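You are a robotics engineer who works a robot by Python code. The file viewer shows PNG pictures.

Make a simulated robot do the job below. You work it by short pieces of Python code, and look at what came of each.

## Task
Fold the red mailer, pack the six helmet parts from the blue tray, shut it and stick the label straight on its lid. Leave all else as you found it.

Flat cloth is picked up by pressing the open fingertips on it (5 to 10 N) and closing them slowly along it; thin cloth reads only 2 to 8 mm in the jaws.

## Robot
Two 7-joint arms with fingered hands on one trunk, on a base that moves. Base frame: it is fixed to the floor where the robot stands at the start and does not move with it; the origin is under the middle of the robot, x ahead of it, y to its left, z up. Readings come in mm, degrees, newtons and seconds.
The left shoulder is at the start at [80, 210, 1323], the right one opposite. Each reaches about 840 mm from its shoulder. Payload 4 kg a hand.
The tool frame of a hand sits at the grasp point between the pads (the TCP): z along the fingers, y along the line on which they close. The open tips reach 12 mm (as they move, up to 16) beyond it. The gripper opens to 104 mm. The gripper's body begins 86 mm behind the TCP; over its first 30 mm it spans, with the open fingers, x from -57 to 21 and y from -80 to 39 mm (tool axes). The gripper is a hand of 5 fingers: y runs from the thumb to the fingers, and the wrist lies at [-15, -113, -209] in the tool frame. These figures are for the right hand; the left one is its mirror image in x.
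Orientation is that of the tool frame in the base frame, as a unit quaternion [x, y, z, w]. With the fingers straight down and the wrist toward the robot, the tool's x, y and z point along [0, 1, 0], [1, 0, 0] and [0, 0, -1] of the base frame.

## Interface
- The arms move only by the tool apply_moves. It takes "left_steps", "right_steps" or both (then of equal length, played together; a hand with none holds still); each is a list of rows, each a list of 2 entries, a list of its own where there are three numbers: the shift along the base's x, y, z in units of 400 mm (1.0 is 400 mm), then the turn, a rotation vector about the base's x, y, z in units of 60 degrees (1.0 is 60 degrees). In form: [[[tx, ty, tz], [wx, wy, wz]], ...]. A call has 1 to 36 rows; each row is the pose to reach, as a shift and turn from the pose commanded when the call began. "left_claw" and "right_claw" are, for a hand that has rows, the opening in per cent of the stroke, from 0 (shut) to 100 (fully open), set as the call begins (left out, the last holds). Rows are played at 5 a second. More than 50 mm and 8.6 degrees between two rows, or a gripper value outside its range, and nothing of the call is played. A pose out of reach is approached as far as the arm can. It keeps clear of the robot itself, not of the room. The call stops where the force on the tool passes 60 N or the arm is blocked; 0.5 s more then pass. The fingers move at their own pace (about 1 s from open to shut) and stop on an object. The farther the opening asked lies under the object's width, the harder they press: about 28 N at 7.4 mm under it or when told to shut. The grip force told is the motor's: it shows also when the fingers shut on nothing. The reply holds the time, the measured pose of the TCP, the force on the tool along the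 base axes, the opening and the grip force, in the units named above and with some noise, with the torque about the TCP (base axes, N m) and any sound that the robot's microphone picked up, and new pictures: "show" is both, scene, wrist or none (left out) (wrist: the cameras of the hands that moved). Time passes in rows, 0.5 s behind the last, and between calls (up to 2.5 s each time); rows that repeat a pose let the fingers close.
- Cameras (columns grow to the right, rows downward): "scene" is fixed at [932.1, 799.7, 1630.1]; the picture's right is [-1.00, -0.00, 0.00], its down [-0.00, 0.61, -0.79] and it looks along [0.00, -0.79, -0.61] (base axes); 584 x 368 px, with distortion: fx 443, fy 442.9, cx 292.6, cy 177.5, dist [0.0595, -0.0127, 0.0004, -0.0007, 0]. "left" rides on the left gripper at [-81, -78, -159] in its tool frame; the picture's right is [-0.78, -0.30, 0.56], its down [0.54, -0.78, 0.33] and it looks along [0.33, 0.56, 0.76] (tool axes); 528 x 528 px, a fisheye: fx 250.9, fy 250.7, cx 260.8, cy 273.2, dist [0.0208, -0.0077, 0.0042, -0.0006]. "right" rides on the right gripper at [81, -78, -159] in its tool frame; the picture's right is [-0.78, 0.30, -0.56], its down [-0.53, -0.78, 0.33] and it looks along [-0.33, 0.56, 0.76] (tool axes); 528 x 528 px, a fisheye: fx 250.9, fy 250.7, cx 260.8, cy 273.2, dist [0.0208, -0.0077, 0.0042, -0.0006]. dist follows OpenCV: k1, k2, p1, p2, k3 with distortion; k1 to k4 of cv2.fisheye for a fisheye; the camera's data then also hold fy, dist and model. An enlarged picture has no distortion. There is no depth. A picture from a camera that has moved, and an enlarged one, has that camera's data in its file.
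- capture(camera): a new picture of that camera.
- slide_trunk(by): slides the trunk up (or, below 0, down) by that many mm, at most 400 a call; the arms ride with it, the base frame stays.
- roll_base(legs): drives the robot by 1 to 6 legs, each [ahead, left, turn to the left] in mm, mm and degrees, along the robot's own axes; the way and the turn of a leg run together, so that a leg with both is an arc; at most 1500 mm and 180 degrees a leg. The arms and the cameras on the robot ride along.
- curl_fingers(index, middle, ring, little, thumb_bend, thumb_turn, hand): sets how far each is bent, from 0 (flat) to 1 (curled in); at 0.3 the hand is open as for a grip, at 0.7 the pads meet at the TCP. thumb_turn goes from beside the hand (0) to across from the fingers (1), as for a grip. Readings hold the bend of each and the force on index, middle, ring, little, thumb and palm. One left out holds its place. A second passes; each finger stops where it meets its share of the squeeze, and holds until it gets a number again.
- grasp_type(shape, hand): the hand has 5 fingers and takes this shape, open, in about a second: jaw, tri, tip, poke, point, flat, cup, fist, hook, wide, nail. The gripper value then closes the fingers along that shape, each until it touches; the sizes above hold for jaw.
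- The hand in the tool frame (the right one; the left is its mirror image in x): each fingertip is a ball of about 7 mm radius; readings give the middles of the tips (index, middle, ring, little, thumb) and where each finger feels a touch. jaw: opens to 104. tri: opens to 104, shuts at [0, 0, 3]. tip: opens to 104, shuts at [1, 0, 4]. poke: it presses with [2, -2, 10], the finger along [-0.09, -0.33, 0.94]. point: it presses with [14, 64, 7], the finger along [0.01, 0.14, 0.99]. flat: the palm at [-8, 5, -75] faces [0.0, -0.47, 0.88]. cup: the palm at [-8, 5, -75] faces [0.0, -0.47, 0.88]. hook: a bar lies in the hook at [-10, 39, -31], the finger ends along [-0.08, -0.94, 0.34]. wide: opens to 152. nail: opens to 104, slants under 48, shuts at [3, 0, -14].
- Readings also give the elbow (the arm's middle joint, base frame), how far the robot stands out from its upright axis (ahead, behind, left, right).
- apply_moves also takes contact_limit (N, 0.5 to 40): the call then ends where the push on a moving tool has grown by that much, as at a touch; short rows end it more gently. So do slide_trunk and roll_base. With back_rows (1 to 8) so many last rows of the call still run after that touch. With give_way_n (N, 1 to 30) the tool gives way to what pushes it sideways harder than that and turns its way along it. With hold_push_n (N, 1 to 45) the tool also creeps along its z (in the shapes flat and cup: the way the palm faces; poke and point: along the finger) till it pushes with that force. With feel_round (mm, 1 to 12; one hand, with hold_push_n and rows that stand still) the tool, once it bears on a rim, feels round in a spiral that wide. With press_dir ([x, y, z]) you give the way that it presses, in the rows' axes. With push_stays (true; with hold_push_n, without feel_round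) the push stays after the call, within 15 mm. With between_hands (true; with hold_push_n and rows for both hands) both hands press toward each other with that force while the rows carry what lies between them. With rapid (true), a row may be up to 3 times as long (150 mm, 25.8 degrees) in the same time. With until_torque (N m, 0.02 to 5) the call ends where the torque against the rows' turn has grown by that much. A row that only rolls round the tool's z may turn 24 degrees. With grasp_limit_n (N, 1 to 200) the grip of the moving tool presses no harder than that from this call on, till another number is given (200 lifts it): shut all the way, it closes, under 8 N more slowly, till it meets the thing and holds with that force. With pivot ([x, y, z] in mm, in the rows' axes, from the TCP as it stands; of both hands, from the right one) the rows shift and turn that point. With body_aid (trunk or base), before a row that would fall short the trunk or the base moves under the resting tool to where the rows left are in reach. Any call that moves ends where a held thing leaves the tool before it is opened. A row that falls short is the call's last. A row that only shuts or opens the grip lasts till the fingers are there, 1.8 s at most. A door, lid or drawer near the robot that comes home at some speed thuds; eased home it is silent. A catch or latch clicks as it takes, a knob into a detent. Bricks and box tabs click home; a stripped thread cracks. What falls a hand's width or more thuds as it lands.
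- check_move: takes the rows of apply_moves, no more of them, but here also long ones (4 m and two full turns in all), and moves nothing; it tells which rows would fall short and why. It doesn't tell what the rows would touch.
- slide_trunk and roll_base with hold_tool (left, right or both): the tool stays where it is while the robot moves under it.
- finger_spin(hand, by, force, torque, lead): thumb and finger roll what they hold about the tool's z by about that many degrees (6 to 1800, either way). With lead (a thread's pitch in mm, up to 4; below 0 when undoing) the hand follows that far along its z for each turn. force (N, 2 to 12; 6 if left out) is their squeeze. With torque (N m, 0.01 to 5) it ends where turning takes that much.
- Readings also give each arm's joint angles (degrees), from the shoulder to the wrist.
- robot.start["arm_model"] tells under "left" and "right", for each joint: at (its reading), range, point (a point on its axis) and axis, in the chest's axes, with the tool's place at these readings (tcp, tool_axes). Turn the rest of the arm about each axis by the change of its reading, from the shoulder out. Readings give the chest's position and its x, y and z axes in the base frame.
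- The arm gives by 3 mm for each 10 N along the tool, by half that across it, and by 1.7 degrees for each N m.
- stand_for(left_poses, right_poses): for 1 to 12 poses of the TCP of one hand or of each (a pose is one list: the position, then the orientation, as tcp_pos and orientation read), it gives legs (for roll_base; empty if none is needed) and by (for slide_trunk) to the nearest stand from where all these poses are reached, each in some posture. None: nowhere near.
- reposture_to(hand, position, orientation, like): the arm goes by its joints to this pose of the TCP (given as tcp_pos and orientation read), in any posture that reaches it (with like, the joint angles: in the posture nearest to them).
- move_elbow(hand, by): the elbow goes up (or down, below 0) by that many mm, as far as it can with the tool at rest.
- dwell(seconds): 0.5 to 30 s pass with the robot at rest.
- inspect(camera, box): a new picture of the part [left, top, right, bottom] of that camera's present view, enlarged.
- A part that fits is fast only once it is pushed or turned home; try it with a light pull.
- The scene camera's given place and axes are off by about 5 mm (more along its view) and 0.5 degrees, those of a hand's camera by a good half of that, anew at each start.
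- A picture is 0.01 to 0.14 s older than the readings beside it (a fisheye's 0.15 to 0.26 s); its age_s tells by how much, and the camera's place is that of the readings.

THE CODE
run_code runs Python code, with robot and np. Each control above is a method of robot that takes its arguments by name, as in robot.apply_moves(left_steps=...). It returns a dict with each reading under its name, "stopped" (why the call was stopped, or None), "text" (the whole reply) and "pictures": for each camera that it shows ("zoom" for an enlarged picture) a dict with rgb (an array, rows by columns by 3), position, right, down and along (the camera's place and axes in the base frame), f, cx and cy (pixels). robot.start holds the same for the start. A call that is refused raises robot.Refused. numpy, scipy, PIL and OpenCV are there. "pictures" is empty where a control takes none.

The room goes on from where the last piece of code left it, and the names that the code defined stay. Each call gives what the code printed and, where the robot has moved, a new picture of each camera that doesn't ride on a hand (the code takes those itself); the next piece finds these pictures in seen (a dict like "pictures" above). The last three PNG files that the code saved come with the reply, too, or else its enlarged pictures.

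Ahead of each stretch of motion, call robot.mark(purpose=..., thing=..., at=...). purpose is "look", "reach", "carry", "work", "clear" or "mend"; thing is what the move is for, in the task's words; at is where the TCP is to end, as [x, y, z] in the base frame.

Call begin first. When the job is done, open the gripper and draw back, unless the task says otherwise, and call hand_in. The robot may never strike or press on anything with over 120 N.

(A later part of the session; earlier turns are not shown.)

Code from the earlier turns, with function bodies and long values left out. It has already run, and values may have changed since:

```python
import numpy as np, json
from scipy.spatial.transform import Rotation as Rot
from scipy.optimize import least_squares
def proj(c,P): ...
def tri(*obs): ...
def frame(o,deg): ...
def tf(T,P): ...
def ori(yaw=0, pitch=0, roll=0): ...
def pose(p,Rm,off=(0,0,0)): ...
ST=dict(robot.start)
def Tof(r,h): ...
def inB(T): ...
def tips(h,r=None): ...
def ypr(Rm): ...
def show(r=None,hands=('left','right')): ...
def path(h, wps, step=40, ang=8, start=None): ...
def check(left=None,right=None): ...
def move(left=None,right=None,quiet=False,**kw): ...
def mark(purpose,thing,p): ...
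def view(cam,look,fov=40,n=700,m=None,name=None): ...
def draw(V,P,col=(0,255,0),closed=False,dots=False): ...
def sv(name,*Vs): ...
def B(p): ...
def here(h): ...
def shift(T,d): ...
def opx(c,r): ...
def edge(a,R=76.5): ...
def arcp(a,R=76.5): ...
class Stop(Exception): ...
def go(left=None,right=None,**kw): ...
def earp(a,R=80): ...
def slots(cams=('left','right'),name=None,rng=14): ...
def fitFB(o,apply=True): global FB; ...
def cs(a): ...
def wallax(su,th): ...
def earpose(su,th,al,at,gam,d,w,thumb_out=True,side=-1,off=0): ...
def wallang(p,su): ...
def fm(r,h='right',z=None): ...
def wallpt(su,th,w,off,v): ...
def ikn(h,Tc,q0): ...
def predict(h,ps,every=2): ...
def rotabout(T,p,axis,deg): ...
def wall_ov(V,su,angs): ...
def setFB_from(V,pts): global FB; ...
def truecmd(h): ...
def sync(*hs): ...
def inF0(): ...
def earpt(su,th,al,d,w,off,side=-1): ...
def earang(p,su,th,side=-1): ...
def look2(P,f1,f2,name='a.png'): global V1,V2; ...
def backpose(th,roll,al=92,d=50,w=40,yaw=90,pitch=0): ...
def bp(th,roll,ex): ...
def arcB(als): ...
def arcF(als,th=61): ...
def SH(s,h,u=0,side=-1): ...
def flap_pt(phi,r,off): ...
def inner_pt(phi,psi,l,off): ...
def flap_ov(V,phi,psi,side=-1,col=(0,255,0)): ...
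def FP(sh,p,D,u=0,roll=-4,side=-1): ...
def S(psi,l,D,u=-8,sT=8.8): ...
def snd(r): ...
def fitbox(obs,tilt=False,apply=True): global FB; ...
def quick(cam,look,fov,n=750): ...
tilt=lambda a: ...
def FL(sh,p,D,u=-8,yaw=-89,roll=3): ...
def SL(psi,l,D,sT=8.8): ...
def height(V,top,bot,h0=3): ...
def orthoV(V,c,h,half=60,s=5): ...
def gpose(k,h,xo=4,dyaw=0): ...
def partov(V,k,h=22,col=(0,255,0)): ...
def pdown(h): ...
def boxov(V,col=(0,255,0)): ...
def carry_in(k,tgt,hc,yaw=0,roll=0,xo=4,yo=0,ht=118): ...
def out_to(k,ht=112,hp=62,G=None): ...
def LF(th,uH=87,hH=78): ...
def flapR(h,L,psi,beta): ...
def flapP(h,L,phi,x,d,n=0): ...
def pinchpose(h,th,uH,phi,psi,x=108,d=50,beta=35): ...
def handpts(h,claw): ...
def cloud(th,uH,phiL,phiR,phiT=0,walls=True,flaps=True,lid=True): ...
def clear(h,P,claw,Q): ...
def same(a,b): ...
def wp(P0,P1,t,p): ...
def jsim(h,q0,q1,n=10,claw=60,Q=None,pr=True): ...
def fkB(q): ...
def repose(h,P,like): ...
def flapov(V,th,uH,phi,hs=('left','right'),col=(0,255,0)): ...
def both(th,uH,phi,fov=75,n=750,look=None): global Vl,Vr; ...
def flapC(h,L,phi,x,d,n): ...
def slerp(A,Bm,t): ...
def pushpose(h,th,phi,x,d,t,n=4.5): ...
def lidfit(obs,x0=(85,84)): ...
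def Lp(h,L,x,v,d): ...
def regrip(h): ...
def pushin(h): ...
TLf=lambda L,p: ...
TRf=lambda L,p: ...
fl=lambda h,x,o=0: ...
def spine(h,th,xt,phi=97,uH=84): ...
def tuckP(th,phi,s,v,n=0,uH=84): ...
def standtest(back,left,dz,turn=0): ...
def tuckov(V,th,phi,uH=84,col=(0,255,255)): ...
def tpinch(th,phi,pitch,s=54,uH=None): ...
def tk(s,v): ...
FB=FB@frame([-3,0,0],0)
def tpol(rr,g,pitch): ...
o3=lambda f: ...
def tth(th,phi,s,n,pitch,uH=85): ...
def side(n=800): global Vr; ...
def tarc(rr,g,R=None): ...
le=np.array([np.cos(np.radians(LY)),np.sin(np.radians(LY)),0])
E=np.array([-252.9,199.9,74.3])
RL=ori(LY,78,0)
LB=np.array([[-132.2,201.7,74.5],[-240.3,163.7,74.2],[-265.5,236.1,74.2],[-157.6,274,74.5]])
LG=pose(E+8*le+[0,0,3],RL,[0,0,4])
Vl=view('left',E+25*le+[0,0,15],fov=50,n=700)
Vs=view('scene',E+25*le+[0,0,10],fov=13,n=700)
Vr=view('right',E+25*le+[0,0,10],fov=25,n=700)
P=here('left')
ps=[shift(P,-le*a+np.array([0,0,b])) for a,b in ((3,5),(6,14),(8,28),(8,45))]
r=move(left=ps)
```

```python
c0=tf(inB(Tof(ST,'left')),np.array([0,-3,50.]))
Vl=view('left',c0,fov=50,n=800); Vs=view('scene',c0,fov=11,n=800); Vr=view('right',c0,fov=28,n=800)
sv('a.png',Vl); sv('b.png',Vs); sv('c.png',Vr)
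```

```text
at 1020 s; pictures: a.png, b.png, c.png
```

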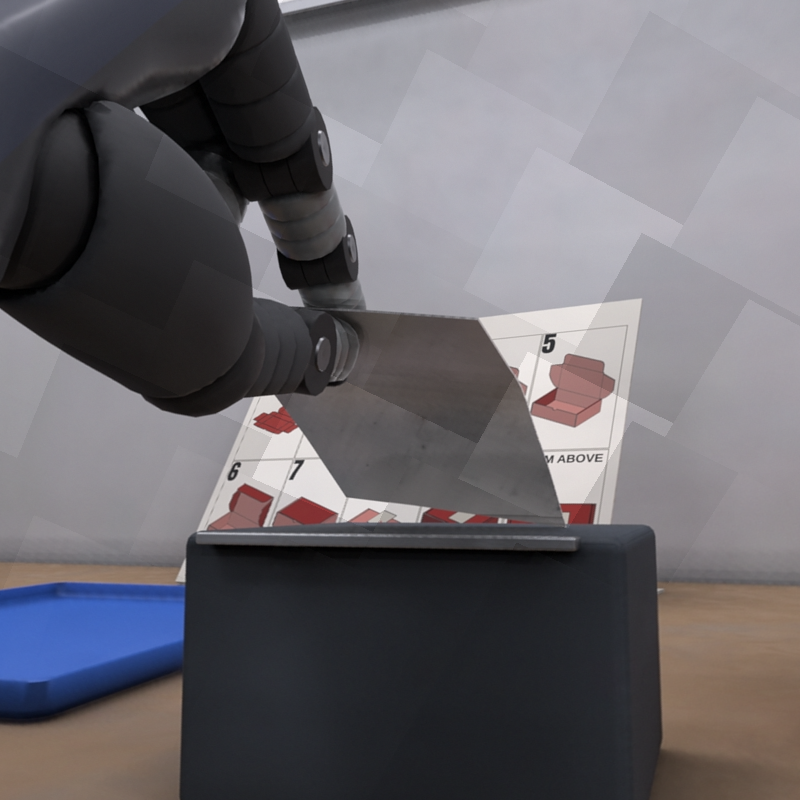

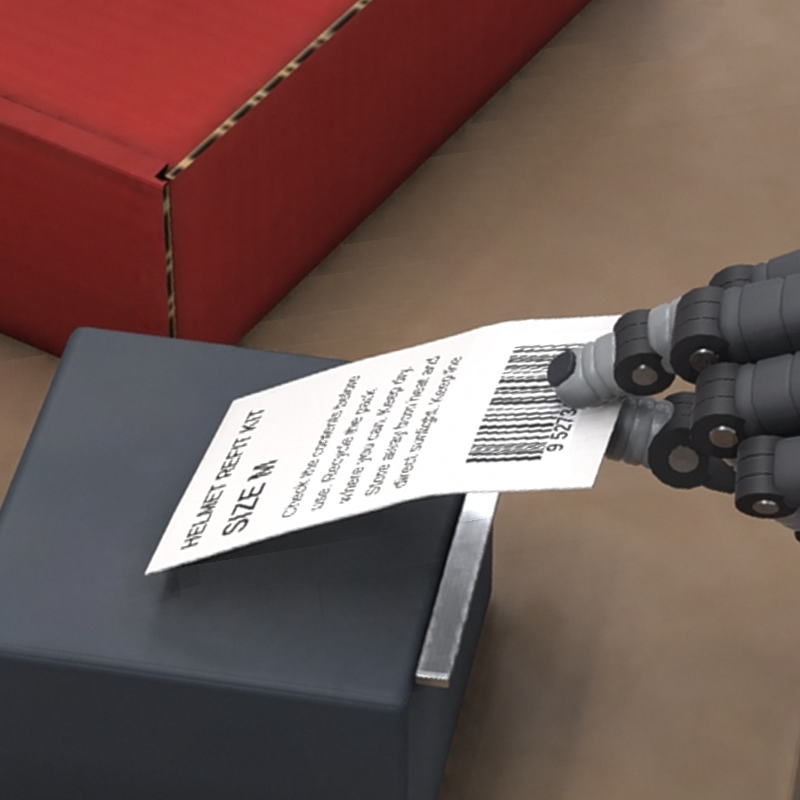

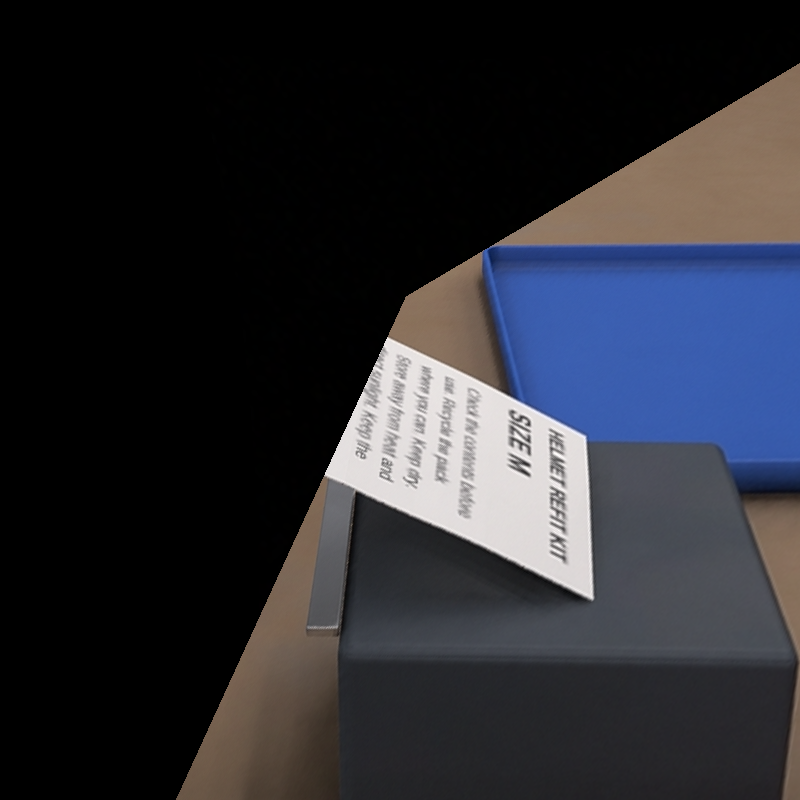

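```python
Tl=inB(Tof(ST,'left')); iT=np.linalg.inv(Tl); C={}
for nm,obs in [('far R',[(Vs,234,400),(Vr,594,600)]),('far L',[(Vs,146,575),(Vr,587,436),(Vl,347,497)]),('hinge R',[(Vs,483,326),(Vl,522,385)]),('near R',[(Vs,622,316),(Vl,478,319)])]:
    t=tri(*obs); C[nm]=B(t[0]); print(nm,C[nm].round(1),np.round(t[1],1),'tool',tf(iT,C[nm]).round(1))
d=C['far L']-C['far R']; print('far edge',np.linalg.norm(d).round(1),'yaw',np.degrees(np.arctan2(d[1],d[0]))-90,'roll',np.degrees(np.arcsin(d[2]/np.linalg.norm(d))))
for a,b in (('near R','hinge R'),('hinge R','far R')):
    d=C[b]-C[a]; print(a,b,np.linalg.norm(d).round(1),'yaw',np.degrees(np.arctan2(d[1],d[0])).round(1),'slope',np.degrees(np.arcsin(d[2]/np.linalg.norm(d))).round(1))
```

```text
far R [-151.1  196.8   74.4] [0.2 0.2] tool [-36.4 -30.2 106.3]
far L [-172.6  269.4   84.9] [1.5 0.6 1.6] tool [ 39.3 -19.1 108.2]
hinge R [-210.8  176.2  111.8] [2.4 2.4] tool [-35.7  -7.1  36.7]
near R [-243.6  166.7  121.8] [2.3 2.3] tool [-33.5  -4.5   1.3]
far edge 76.5 yaw 16.49030605151053 roll 7.9332725071922985
near R hinge R 35.5 yaw 16.1 slope -16.4
hinge R far R 73.4 yaw 19.1 slope -30.6
at 1020 s; pictures: none, as the robot has not moved
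```

```python
aT=tf(iT,C['far L'])-tf(iT,C['far R']); aT/=np.linalg.norm(aT)
bT=np.array([0,-0.07,1.]); bT-=aT*(bT@aT); bT/=np.linalg.norm(bT)
def labR(slope,yaw=0):
    s=np.radians(slope); Wm=np.column_stack([[0,1,0],[np.cos(s),0,-np.sin(s)]]); Wm=np.column_stack([Wm,np.cross(Wm[:,0],Wm[:,1])])
    Tm=np.column_stack([aT,bT,np.cross(aT,bT)]); return Rot.from_euler('z',yaw,degrees=True).as_matrix()@Wm@Tm.T
NE=np.array([3.,-1.0,-1.5])   # middle of the label's held edge, tool frame
print(ypr(labR(18)),ypr(labR(30)))
P0=here('left'); HOV=pose([-62,-17,172],labR(18),NE)
ps=path('left',[(wp(P0,HOV,.1,P0[:3,3]+[-2,-3,24]),25),wp(P0,HOV,.25,P0[:3,3]+[6,-22,50]),wp(P0,HOV,.7,[-150,60,180]),HOV],step=40)
r=check(left=ps); assert 'every row is in reach' in r['text']; predict('left',ps,3)
r=go(left=ps); print(r['left_fingertips'][0],r['left_fingertips'][4],r.get('left_touch'))
```

```text
[ 3.4 75.8 -7.8] [ 5.  63.8 -6.9]
every row is in reach
left fingertips at the last pose, as now bent (base frame): [[707.0, -198.0, 1054.0], [667.0, -148.0, 1063.0], [672.0, -131.0, 1059.0], [676.0, -119.0, 1059.0], [704.0, -195.0, 1044.0]]
2 [ -87.  -30.   18.   99. -109.  -82.  118.] elbow [-607.  348.  195.] wrist [-452.  104.  114.] 0.0
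5 [ -91.  -10.   33.   87. -116.  -65.  120.] elbow [-582.  255.  154.] wrist [-379.   36.  118.] 0.0
8 [ -85.   10.   43.   72. -137.  -52.  133.] elbow [-564.  151.  149.] wrist [-313.  -11.  114.] 0.0
9 [ -80.   16.   42.   66. -144.  -50.  138.] elbow [-549.  121.  154.] wrist [-291.  -27.  113.] 0.0
t 1025.5 stopped: None []
  left tcp [-60.1 -21.2 174. ] ypr [ 3.8 75.4 -8. ] F [-0.5  0.1  0.2] gap 0.2 grip 11.9 ff [10.9, 0.1, 0.0, 0.0, 10.6, 0.0] q [-76.4, 14.8, 35.5, 66.9, -139.4, -51.2, 135.1]
[-2.1, 3.4, 3.9] [-0.1, -7.0, 2.7] [[-2.0, -1.5, 3.4], None, None, None, [-1.2, -1.8, 2.1]]
at 1026 s; pictures: scene
```

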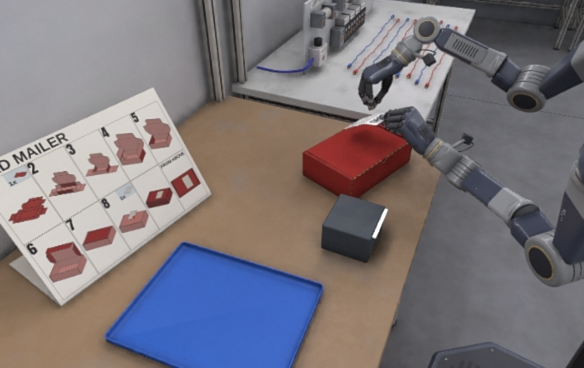

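```python
Vl=view('left',[-20,-17,125],fov=65,n=900); Vs=view('scene',[-10,0,100],fov=17,n=1000); Vr=view('right',[-20,-10,110],fov=90,n=900)
sv('a.png',Vl); sv('b.png',Vs); sv('c.png',Vr)
```

```text
at 1047 s; pictures: a.png, b.png, c.png
```

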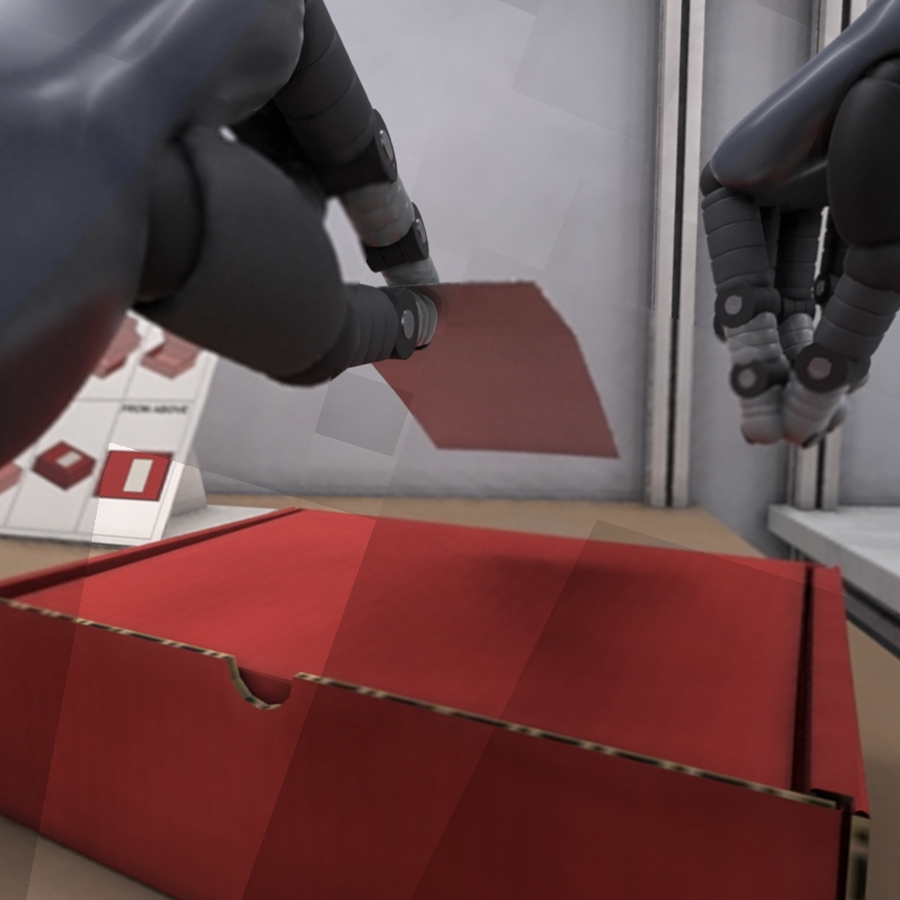

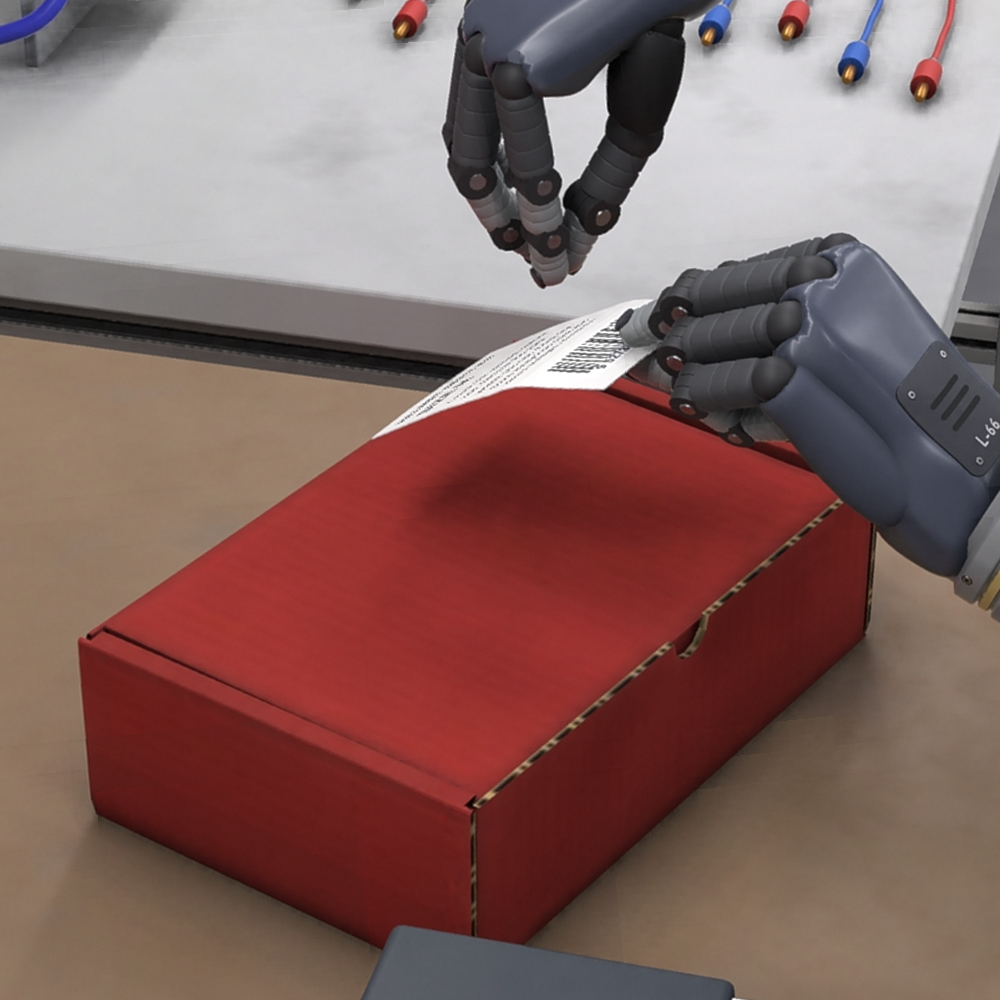

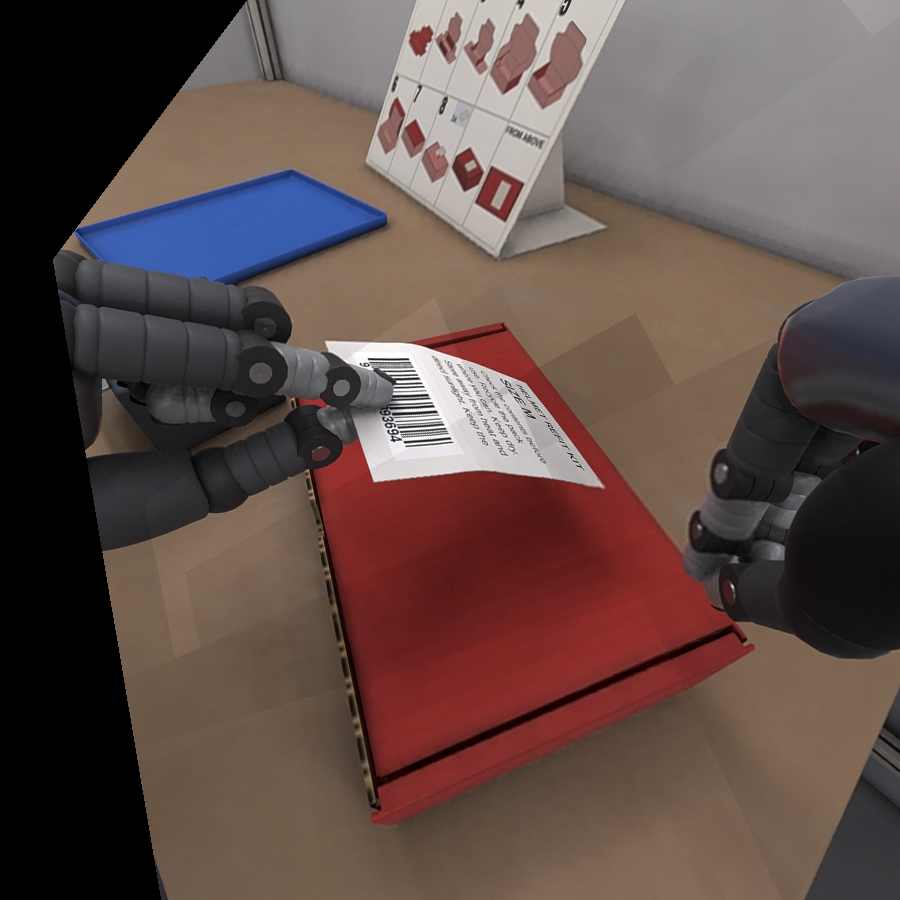

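```python
def labpts(x):
    # x: near-edge middle (3), yaw, tab slope, roll, droop
    T=np.eye(4); T[:3,:3]=Rot.from_euler('ZYX',[x[3],x[4],x[5]],degrees=True).as_matrix(); T[:3,3]=x[:3]; dr=np.radians(x[6]); a=LT; b=114.6-LT
    far=np.array([a+b*np.cos(dr),0,-b*np.sin(dr)])
    D={}
    for nm,p in (('near',np.zeros(3)),('hinge',np.array([a,0,0.])),('far',far)):
        D[nm+'L']=tf(T,p+[0,38.3,0]); D[nm+'R']=tf(T,p-[0,38.3,0])
    return D
LT=36.
def bundle(boxobs,labobs,x0,cams):
    ids={id(V):i for i,V in enumerate(cams)}
    def prj(V,Wp,c):
        i=ids[id(V)]; Rr=Rot.from_rotvec(np.radians(c[6*i:6*i+3])).as_matrix(); Wc=V['position']+Rr@(Wp-V['position']-c[6*i+3:6*i+6]); return proj(V,Wc)[0],np.linalg.norm(Wp-V['position'])/V['f']
    def res(z):
        Tb=FB@frame([z[0],z[1],0],z[2]); D=labpts(z[3:10]); c=z[10:]; out=[]
        for V,P,px in boxobs: p,s=prj(V,tf(Tb,np.array(P,float)),c); out+=list((p-px)*s/1.2)
        for V,nm,px in labobs: p,s=prj(V,tf(FB,D[nm]),c); out+=list((p-px)*s/0.7)
        for i in range(len(cams)): out+=list(c[6*i:6*i+3]/0.5)+list(c[6*i+3:6*i+6]/2.5)
        return np.array(out)
    s=least_squares(res,np.r_[0,0,0,x0,np.zeros(6*len(cams))]); z=s.x; J=s.jac; cov=np.linalg.pinv(J.T@J)
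    print('box',z[:3].round(1),'label',z[3:10].round(1),'rel yaw',round(z[6]-z[2],2),'+-',round(np.sqrt(cov[6,6]+cov[2,2]-2*cov[6,2]),2),'rms',np.sqrt(np.mean(s.fun**2)).round(2)); print('cams',z[10:].round(1)); return z
bo=[(Vs,(85,132.5,79),(80,640)),(Vs,(84,132.5,0),(95,812)),(Vs,(-87,132.5,79),(473,808)),(Vs,(-85.5,-132.5,0),(866,637)),
    (Vl,(-87,-132.5,79),(868,813)),(Vl,(85,-132.5,79),(838,567)),(Vl,(85,132.5,79),(297,508)),
    (Vr,(-87,-132.5,79),(372,821)),(Vr,(85,-132.5,79),(754,648)),(Vr,(85,132.5,79),(504,324))]
lo=[(Vl,'nearR',(534,282)),(Vl,'farR',(619,458)),(Vl,'farL',(438,449)),(Vs,'nearL',(606,391)),(Vs,'hingeL',(515,388)),(Vs,'farL',(373,438)),
    (Vr,'nearR',(374,481)),(Vr,'hingeR',(478,471)),(Vr,'farR',(604,488)),(Vr,'farL',(520,378)),(Vr,'hingeL',(418,345)),(Vr,'nearL',(326,342))]
z=bundle(bo,lo,[-62,-17,172,0,18,0,17],[Vs,Vl,Vr])
Tb=frame([z[0],z[1],0],z[2]); D={k:tf(np.linalg.inv(Tb),p) for k,p in labpts(z[3:10]).items()}
for k,p in D.items(): print(k,p.round(1))
```

```text
box [-6.3 -4.1 -1.9] label [-64.2 -23.8 173.8  -0.2  15.1   0.7  18.6] rel yaw 1.68 +- 0.3 rms 1.23
cams [ 0.1 -0.1  0.  -0.1  0.1  0.9  0.1  0.1  0.1 -0.5 -0.8  1.5  0.4  0.2  0.1 -1.   0.2  4.5]
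nearL [-58.2  16.7 174.3]
nearR [-56.2 -59.9 173.4]
hingeL [-23.5  17.7 164.9]
hingeR [-21.5 -58.9 164. ]
farL [ 41.8  19.9 121.2]
farR [ 43.8 -56.7 120.3]
at 1047 s; pictures: none, as the robot has not moved
```

```python
FB=FB@Tb
def LFm(p,yaw,tau,roll=0):
    T=np.eye(4); T[:3,:3]=Rot.from_euler('ZYX',[yaw,tau,roll],degrees=True).as_matrix(); T[:3,3]=p; return T
Tlab=np.linalg.inv(Tb)@LFm(z[3:6],z[6],z[7],z[8]); REL=np.linalg.inv(Tlab)@here('left')
FAR=np.array([58,-17,79.3])
def lay(sb,tau,dh=0):
    s,t=np.radians(sb),np.radians(tau); p=FAR+78.6*np.array([-np.cos(s),0,np.sin(s)])+36*np.array([-np.cos(t),0,np.sin(t)])+[0,0,dh]
    return LFm(p,0,tau)@REL
ps=path('left',[(lay(33.7,15.1,5),14)])
seq=[lay(33.7,15.1,0),lay(28,21),lay(22,27),lay(16,33),lay(10,38),lay(5,42),lay(1.5,44)]
r=check(left=ps+seq); assert 'every row is in reach' in r['text']
print([ (P[:3,3].round(0).tolist(),ypr(P[:3,:3]).round(0).tolist()) for P in (ps[-1],seq[-1])])
mark('carry','label',seq[-1])
r=go(left=ps)
```

```text
every row is in reach
left fingertips at the last pose, as now bent (base frame): [[717.0, -203.0, 982.0], [688.0, -160.0, 1020.0], [692.0, -143.0, 1021.0], [697.0, -131.0, 1023.0], [712.0, -197.0, 975.0]]
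[([-38.0, -13.0, 136.0], [4.0, 76.0, -8.0]), ([-43.0, -13.0, 104.0], [7.0, 47.0, -6.0])]
t 1050.0 stopped: None []
  left tcp [-36.3 -12.5 137.4] ypr [ 4.2 75.5 -8.7] F [-0.5  0.2  0.7] gap 0.2 grip 12.1 ff [10.9, 0.0, 0.0, 0.0, 10.6, 0.1] q [-68.5, 17.1, 32.2, 56.4, -147.7, -54.0, 146.4]
at 1050 s; pictures: scene
```

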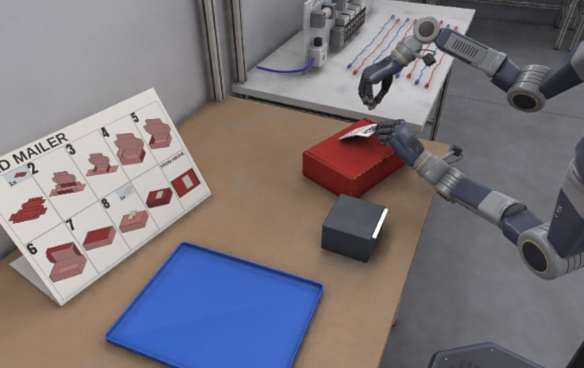

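```python
Vl=view('left',[0,-17,100],fov=60,n=900); Vs=view('scene',[-10,0,80],fov=17,n=1000); Vr=view('right',[-5,-10,85],fov=85,n=900)
goal=np.array([[58,21.3,79.3],[58,-55.3,79.3],[-56.6,-55.3,77.3],[-56.6,21.3,77.3]])
for V in (Vl,Vs,Vr): draw(V,goal,closed=True)
sv('a.png',Vl); sv('b.png',Vs); sv('c.png',Vr)
```

```text
at 1073 s; pictures: a.png, b.png, c.png
```

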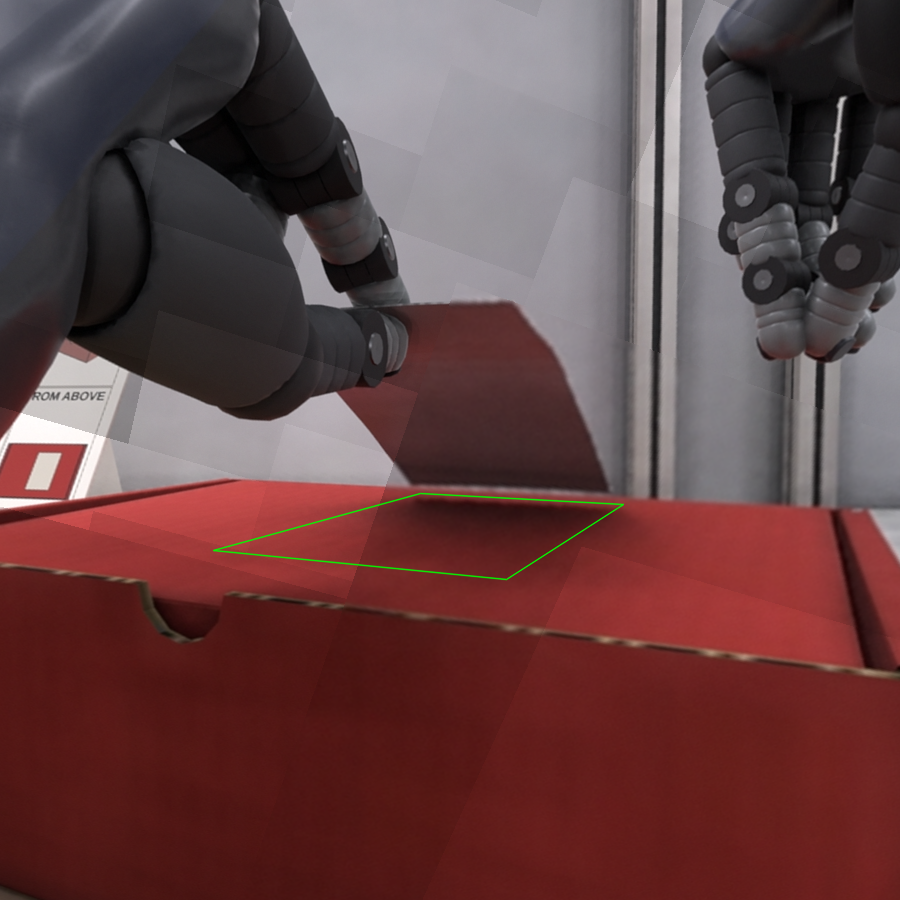

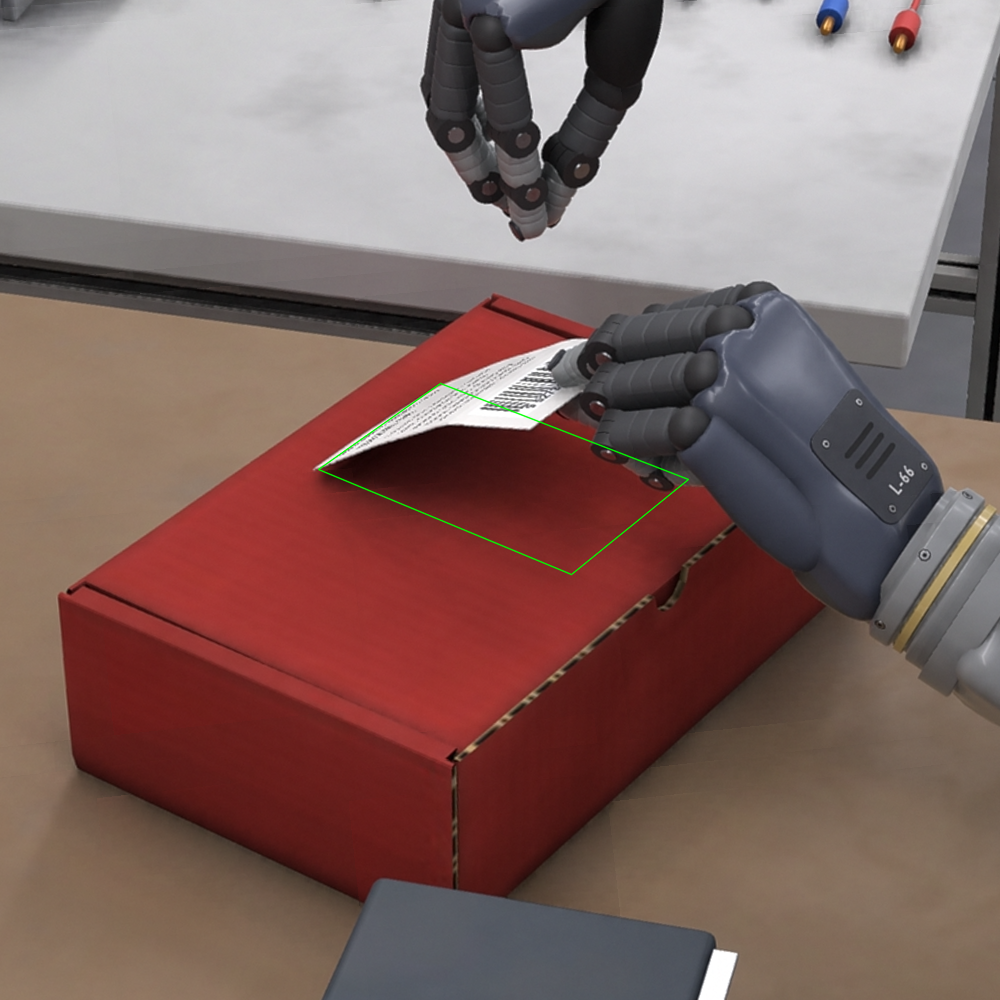

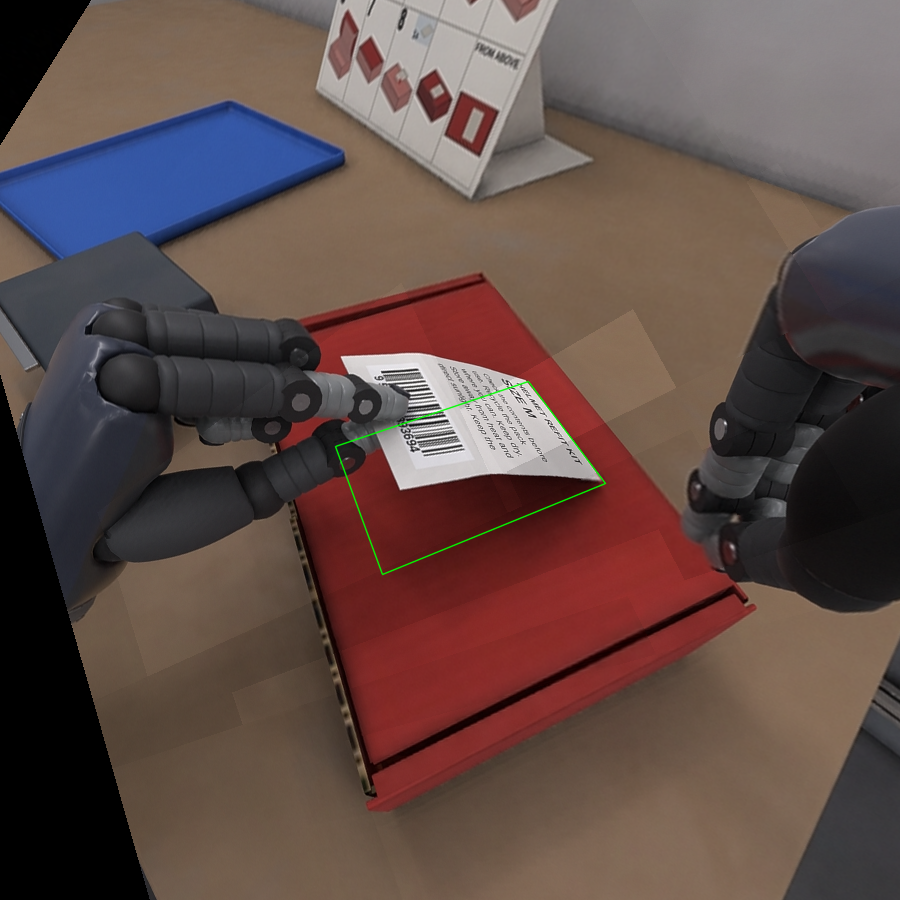

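```python
bo=[(Vs,(85,132.5,79),(59,595)),(Vs,(84,132.5,0),(75,766)),(Vs,(-87,132.5,79),(456,764)),(Vs,(85,-132.5,79),(494,295)),
    (Vl,(85,-132.5,79),(868,511)),(Vl,(85,132.5,79),(232,479)),(Vl,(-86,11,79),(142,582)),(Vl,(-86,-11,79),(229,595)),
    (Vr,(-87,-132.5,79),(367,805)),(Vr,(85,-132.5,79),(756,609)),(Vr,(85,132.5,79),(482,273))]
lo=[(Vl,'nearR',(512,301)),(Vl,'farR',(610,490)),(Vl,'farL',(411,485)),(Vs,'nearL',(531,430)),(Vs,'hingeL',(447,425)),(Vs,'farL',(313,470)),
    (Vr,'nearR',(400,489)),(Vr,'hingeR',(489,474)),(Vr,'farR',(601,482)),(Vr,'hingeL',(425,353)),(Vr,'nearL',(341,356))]
z2=bundle(bo,lo,[-42,-17,137,0,15,0,18],[Vs,Vl,Vr])
Tb2=frame([z2[0],z2[1],0],z2[2]); D={k:tf(np.linalg.inv(Tb2),p) for k,p in labpts(z2[3:10]).items()}
for k,p in D.items(): print(k,p.round(1))
```

```text
box [-0.9  1.1  0.1] label [-42.  -14.  137.   -0.4  15.   -0.6  19.2] rel yaw -0.42 +- 0.31 rms 0.95
cams [ 0.1 -0.1  0.   0.5  0.2  0.3 -0.3 -0.1 -0.  -0.9 -1.   2.2  0.2  0.1 -0.2 -0.3  0.6  4.8]
nearL [-40.9  23.2 136.7]
nearR [-41.3 -53.4 137.4]
hingeL [ -6.2  23.  127.3]
hingeR [ -6.5 -53.6 128.1]
farL [58.8 22.2 83.1]
farR [ 58.5 -54.4  83.9]
at 1073 s; pictures: none, as the robot has not moved
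```

```python
Tlab=np.linalg.inv(Tb2)@LFm(z2[3:6],z2[6]*0.7,z2[7],z2[8]*0.7); FB=FB@Tb2; REL=np.linalg.inv(Tlab)@here('left')
FAR=np.array([58.3,-16.5,79.3])
seq=[lay(34.2,15,0.5),lay(29,20),lay(23,26),lay(17,32),lay(11,37),lay(6,41),lay(2.5,44)]
RR=ori(65,2,0); R0=here('right'); RP=pose([28,-18,100],RR)
aR=[wp(R0,RP,t,R0[:3,3]*(1-t)+RP[:3,3]*t+[0,0,dh]) for t,dh in ((.05,0),(.18,3),(.36,7),(.56,10),(.76,10),(.92,6),(1,0))]
def cl2(PL,PR):
    HL,RL_=handpts('left',0); HR,RR_=handpts('right',0); A=tf(PL,HL); Bq=tf(PR,HR); return (np.linalg.norm(A[:,None]-Bq[None],axis=2)-RL_[:,None]-RR_[None]).min().round(0)
print([cl2(a,b) for a,b in zip(seq,aR)],cl2(seq[-1],shift(RP,[0,0,-10])))
r=check(left=seq,right=aR); assert 'every row is in reach' in r['text']
mark('carry','label',seq[-1])
r=go(left=seq,right=aR); snd(r); print(tips('left')[[0,4]].round(1),tips('right').round(1),r.get('left_touch'))
Vl=view('left',[0,-17,90],fov=55,n=800); Vs=view('scene',[-10,0,80],fov=15,n=900)
goal=np.array([[58.3,21.8,79.3],[58.3,-54.8,79.3],[-56.3,-54.8,77.3],[-56.3,21.8,77.3]])
for V in (Vl,Vs): draw(V,goal,closed=True)
sv('a.png',Vl); sv('b.png',Vs)
```

```text
[np.float64(93.0), np.float64(86.0), np.float64(75.0), np.float64(64.0), np.float64(55.0), np.float64(44.0), np.float64(36.0)] 28.0
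every row is in reach
left fingertips at the last pose, as now bent (base frame): [[715.0, -203.0, 983.0], [686.0, -161.0, 1022.0], [691.0, -144.0, 1023.0], [695.0, -132.0, 1025.0], [711.0, -197.0, 977.0]]
right fingertips at the last pose, as now bent (base frame): [[761.0, -246.0, 973.0], [765.0, -262.0, 974.0], [771.0, -278.0, 976.0], [779.0, -291.0, 990.0], [756.0, -255.0, 975.0]]
t 1077.4 stopped: None []
  left tcp [-42.7 -15.  105.6] ypr [ 7.8 46.4 -5.4] F [0.7 0.9 1. ] gap 0.2 grip 12.6 ff [11.2, 0.0, 0.0, 0.0, 11.0, 0.0] q [-81.1, 16.0, 43.5, 76.8, -91.7, -33.8, 88.5]
  right tcp [ 26.9 -21.1  98.7] ypr [65.   2.6 -0.5] F [ 0.1  0.2 -0.4] gap 0.2 grip 10.2 ff [0.0, 0.0, 0.0, 0.0, 0.0, 0.0] q [22.4, 46.2, -41.9, 64.8, 53.1, -69.0, -39.0]
SOUND: []
[[-37.6 -16.5 104.4]
 [-45.5 -16.1  98.7]] [[ 23.6 -15.   94.2]
 [ 37.8 -23.8  95.4]
 [ 53.5 -30.1  97.9]
 [ 68.3 -35.1 111.2]
 [ 25.8 -24.6  96. ]] [[-0.9, -3.0, 3.3], None, None, None, [-1.2, -2.1, 3.6]]
at 1092 s; pictures: scene, a.png, b.png
```

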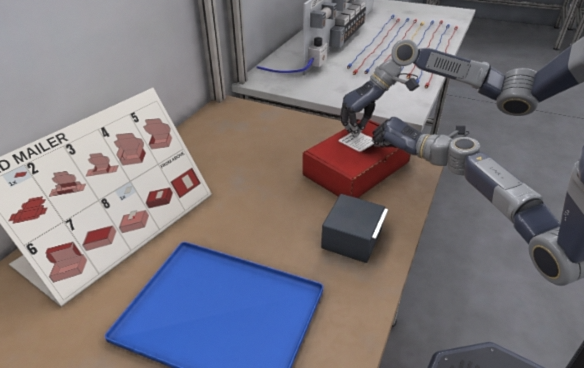

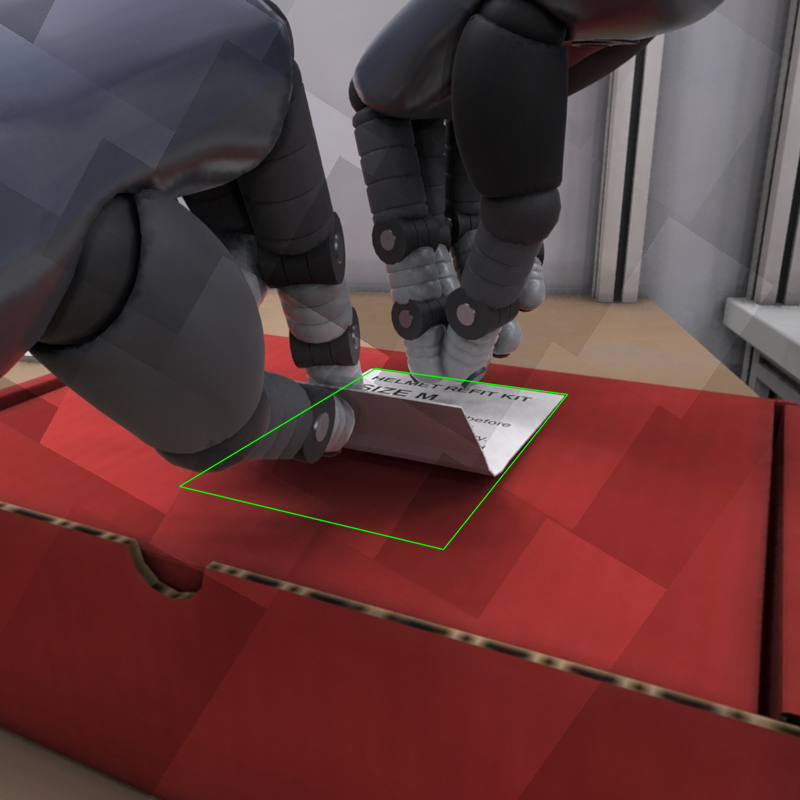

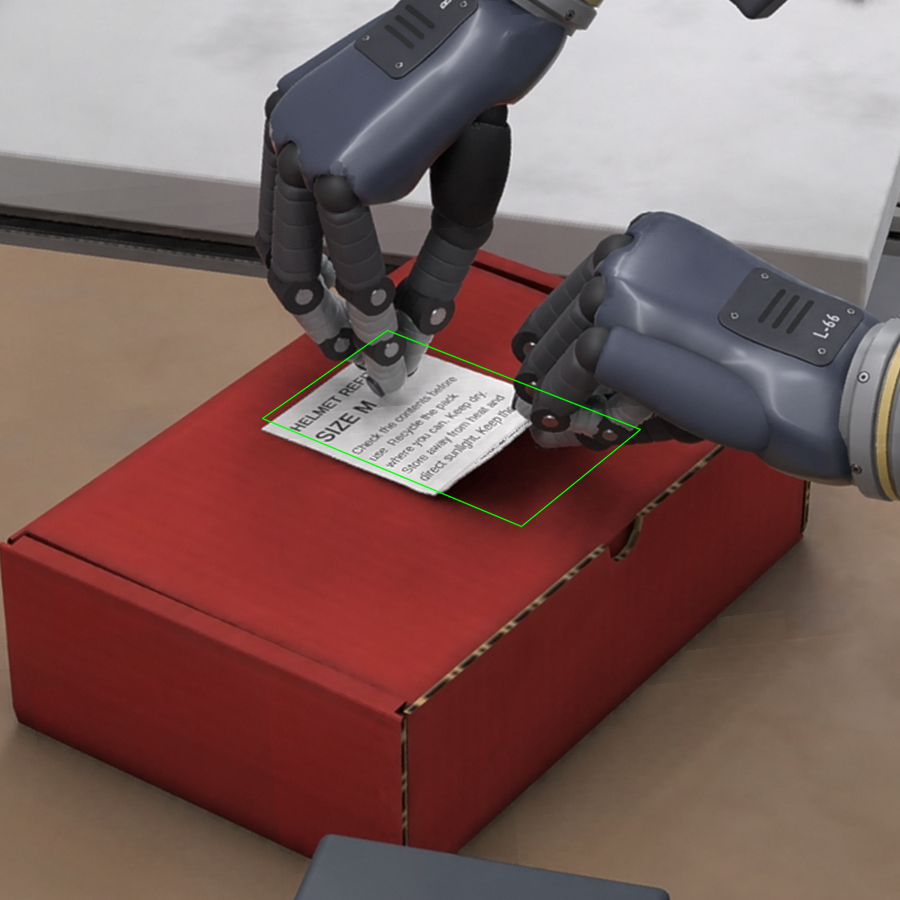

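```python
P=here('right'); Pp=shift(P,[-4,3,-4])
mark('work','label',shift(Pp,[0,0,-6]))
r=move(right=[Pp,Pp,Pp,Pp,Pp],hold_push_n=8,push_stays=True); snd(r); show(r,['left']); print(tips('right').round(1),r.get('right_touch'))
Vl=view('left',[0,-17,90],fov=50,n=800); draw(Vl,goal,closed=True); sv('a.png',Vl)
```

```text
t 1093.6 stopped: None []
  right tcp [ 25.6 -17.4  89.9] ypr [64.9  2.7 -0.6] F [-0.9 -1.8  6.6] gap 0.2 grip 10.0 ff [0.0, 0.0, 0.0, 0.0, 14.4, 0.1] q [22.1, 45.3, -42.0, 64.5, 52.6, -67.7, -39.3]
SOUND: []
t 1093.6 stopped: None []
  left tcp [-42.2 -16.1 105.5] ypr [ 7.8 46.5 -5.3] F [ 0.6 -0.2  0.3] gap 0.2 grip 11.6 ff [10.5, 0.0, 0.0, 0.0, 10.5, 0.1] q [-80.8, 16.1, 43.4, 76.4, -92.1, -33.7, 88.9]
[[ 20.9 -12.2  86.3]
 [ 36.5 -20.1  86.6]
 [ 52.2 -26.4  89.1]
 [ 67.  -31.5 102.5]
 [ 24.6 -20.9  87.2]] [None, None, None, None, [1.3, -4.2, 7.1]]
at 1094 s; pictures: scene, a.png
```

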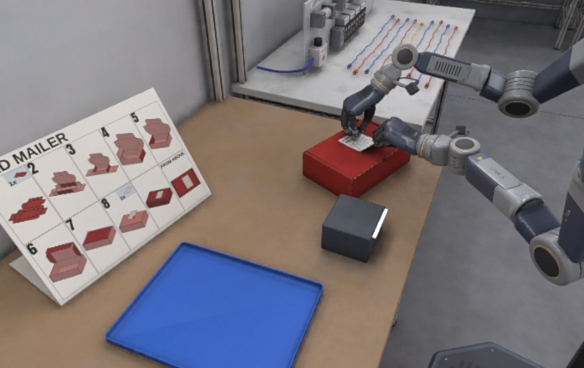

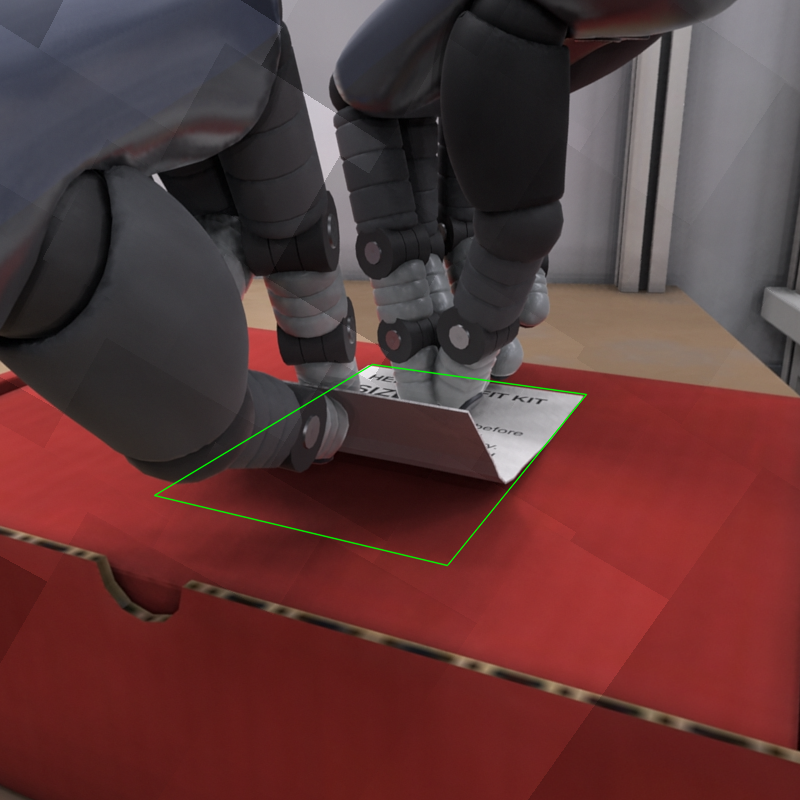

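```python
P=here('left')
ps=[shift(P,[0,0,1]),shift(P,[-5,0,5]),shift(P,[-16,0,13]),shift(P,[-40,4,24]),shift(P,[-75,14,38])]
mark('clear','label',ps[-1])
r=move(left=ps,left_claw=14); snd(r); show(r,['right'])
```

```text
t 1095.8 stopped: None []
  left tcp [-116.9   -0.5  141.5] ypr [ 7.7 46.7 -5.3] F [-0.3  0.6  0.6] gap 17.8 grip 0.1 ff [0.0, 0.0, 0.0, 0.0, 0.9, 0.0] q [-92.8, 1.2, 39.5, 95.8, -76.4, -49.4, 80.8]
SOUND: []
t 1095.8 stopped: None []
  right tcp [ 25.  -16.8  89.9] ypr [64.9  2.8 -0.7] F [-1.4 -0.   8.3] gap 0.2 grip 9.9 ff [0.0, 0.1, 0.1, 0.0, 0.0, 0.0] q [22.0, 45.2, -42.0, 64.4, 52.6, -67.6, -39.5]
at 1096 s; pictures: scene
```

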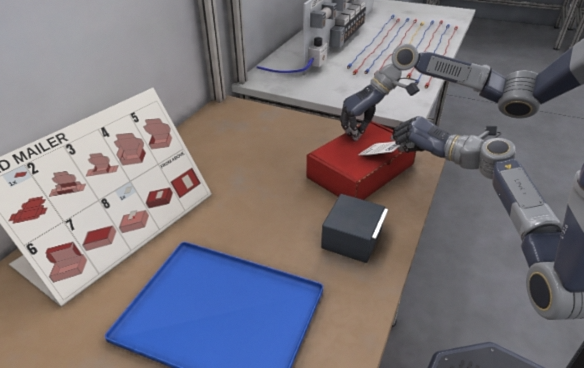

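```python
Vl=view('left',[-10,-17,82],fov=38,n=800); Vs=view('scene',[-5,-10,78],fov=11,n=900)
sv('a.png',Vl); sv('b.png',Vs); print(tips('right').round(1))
```

```text
[[ 20.3 -11.5  86.2]
 [ 35.9 -19.5  86.6]
 [ 51.6 -25.8  89.2]
 [ 66.4 -30.8 102.6]
 [ 23.9 -20.3  87.2]]
at 1096 s; pictures: a.png, b.png
```

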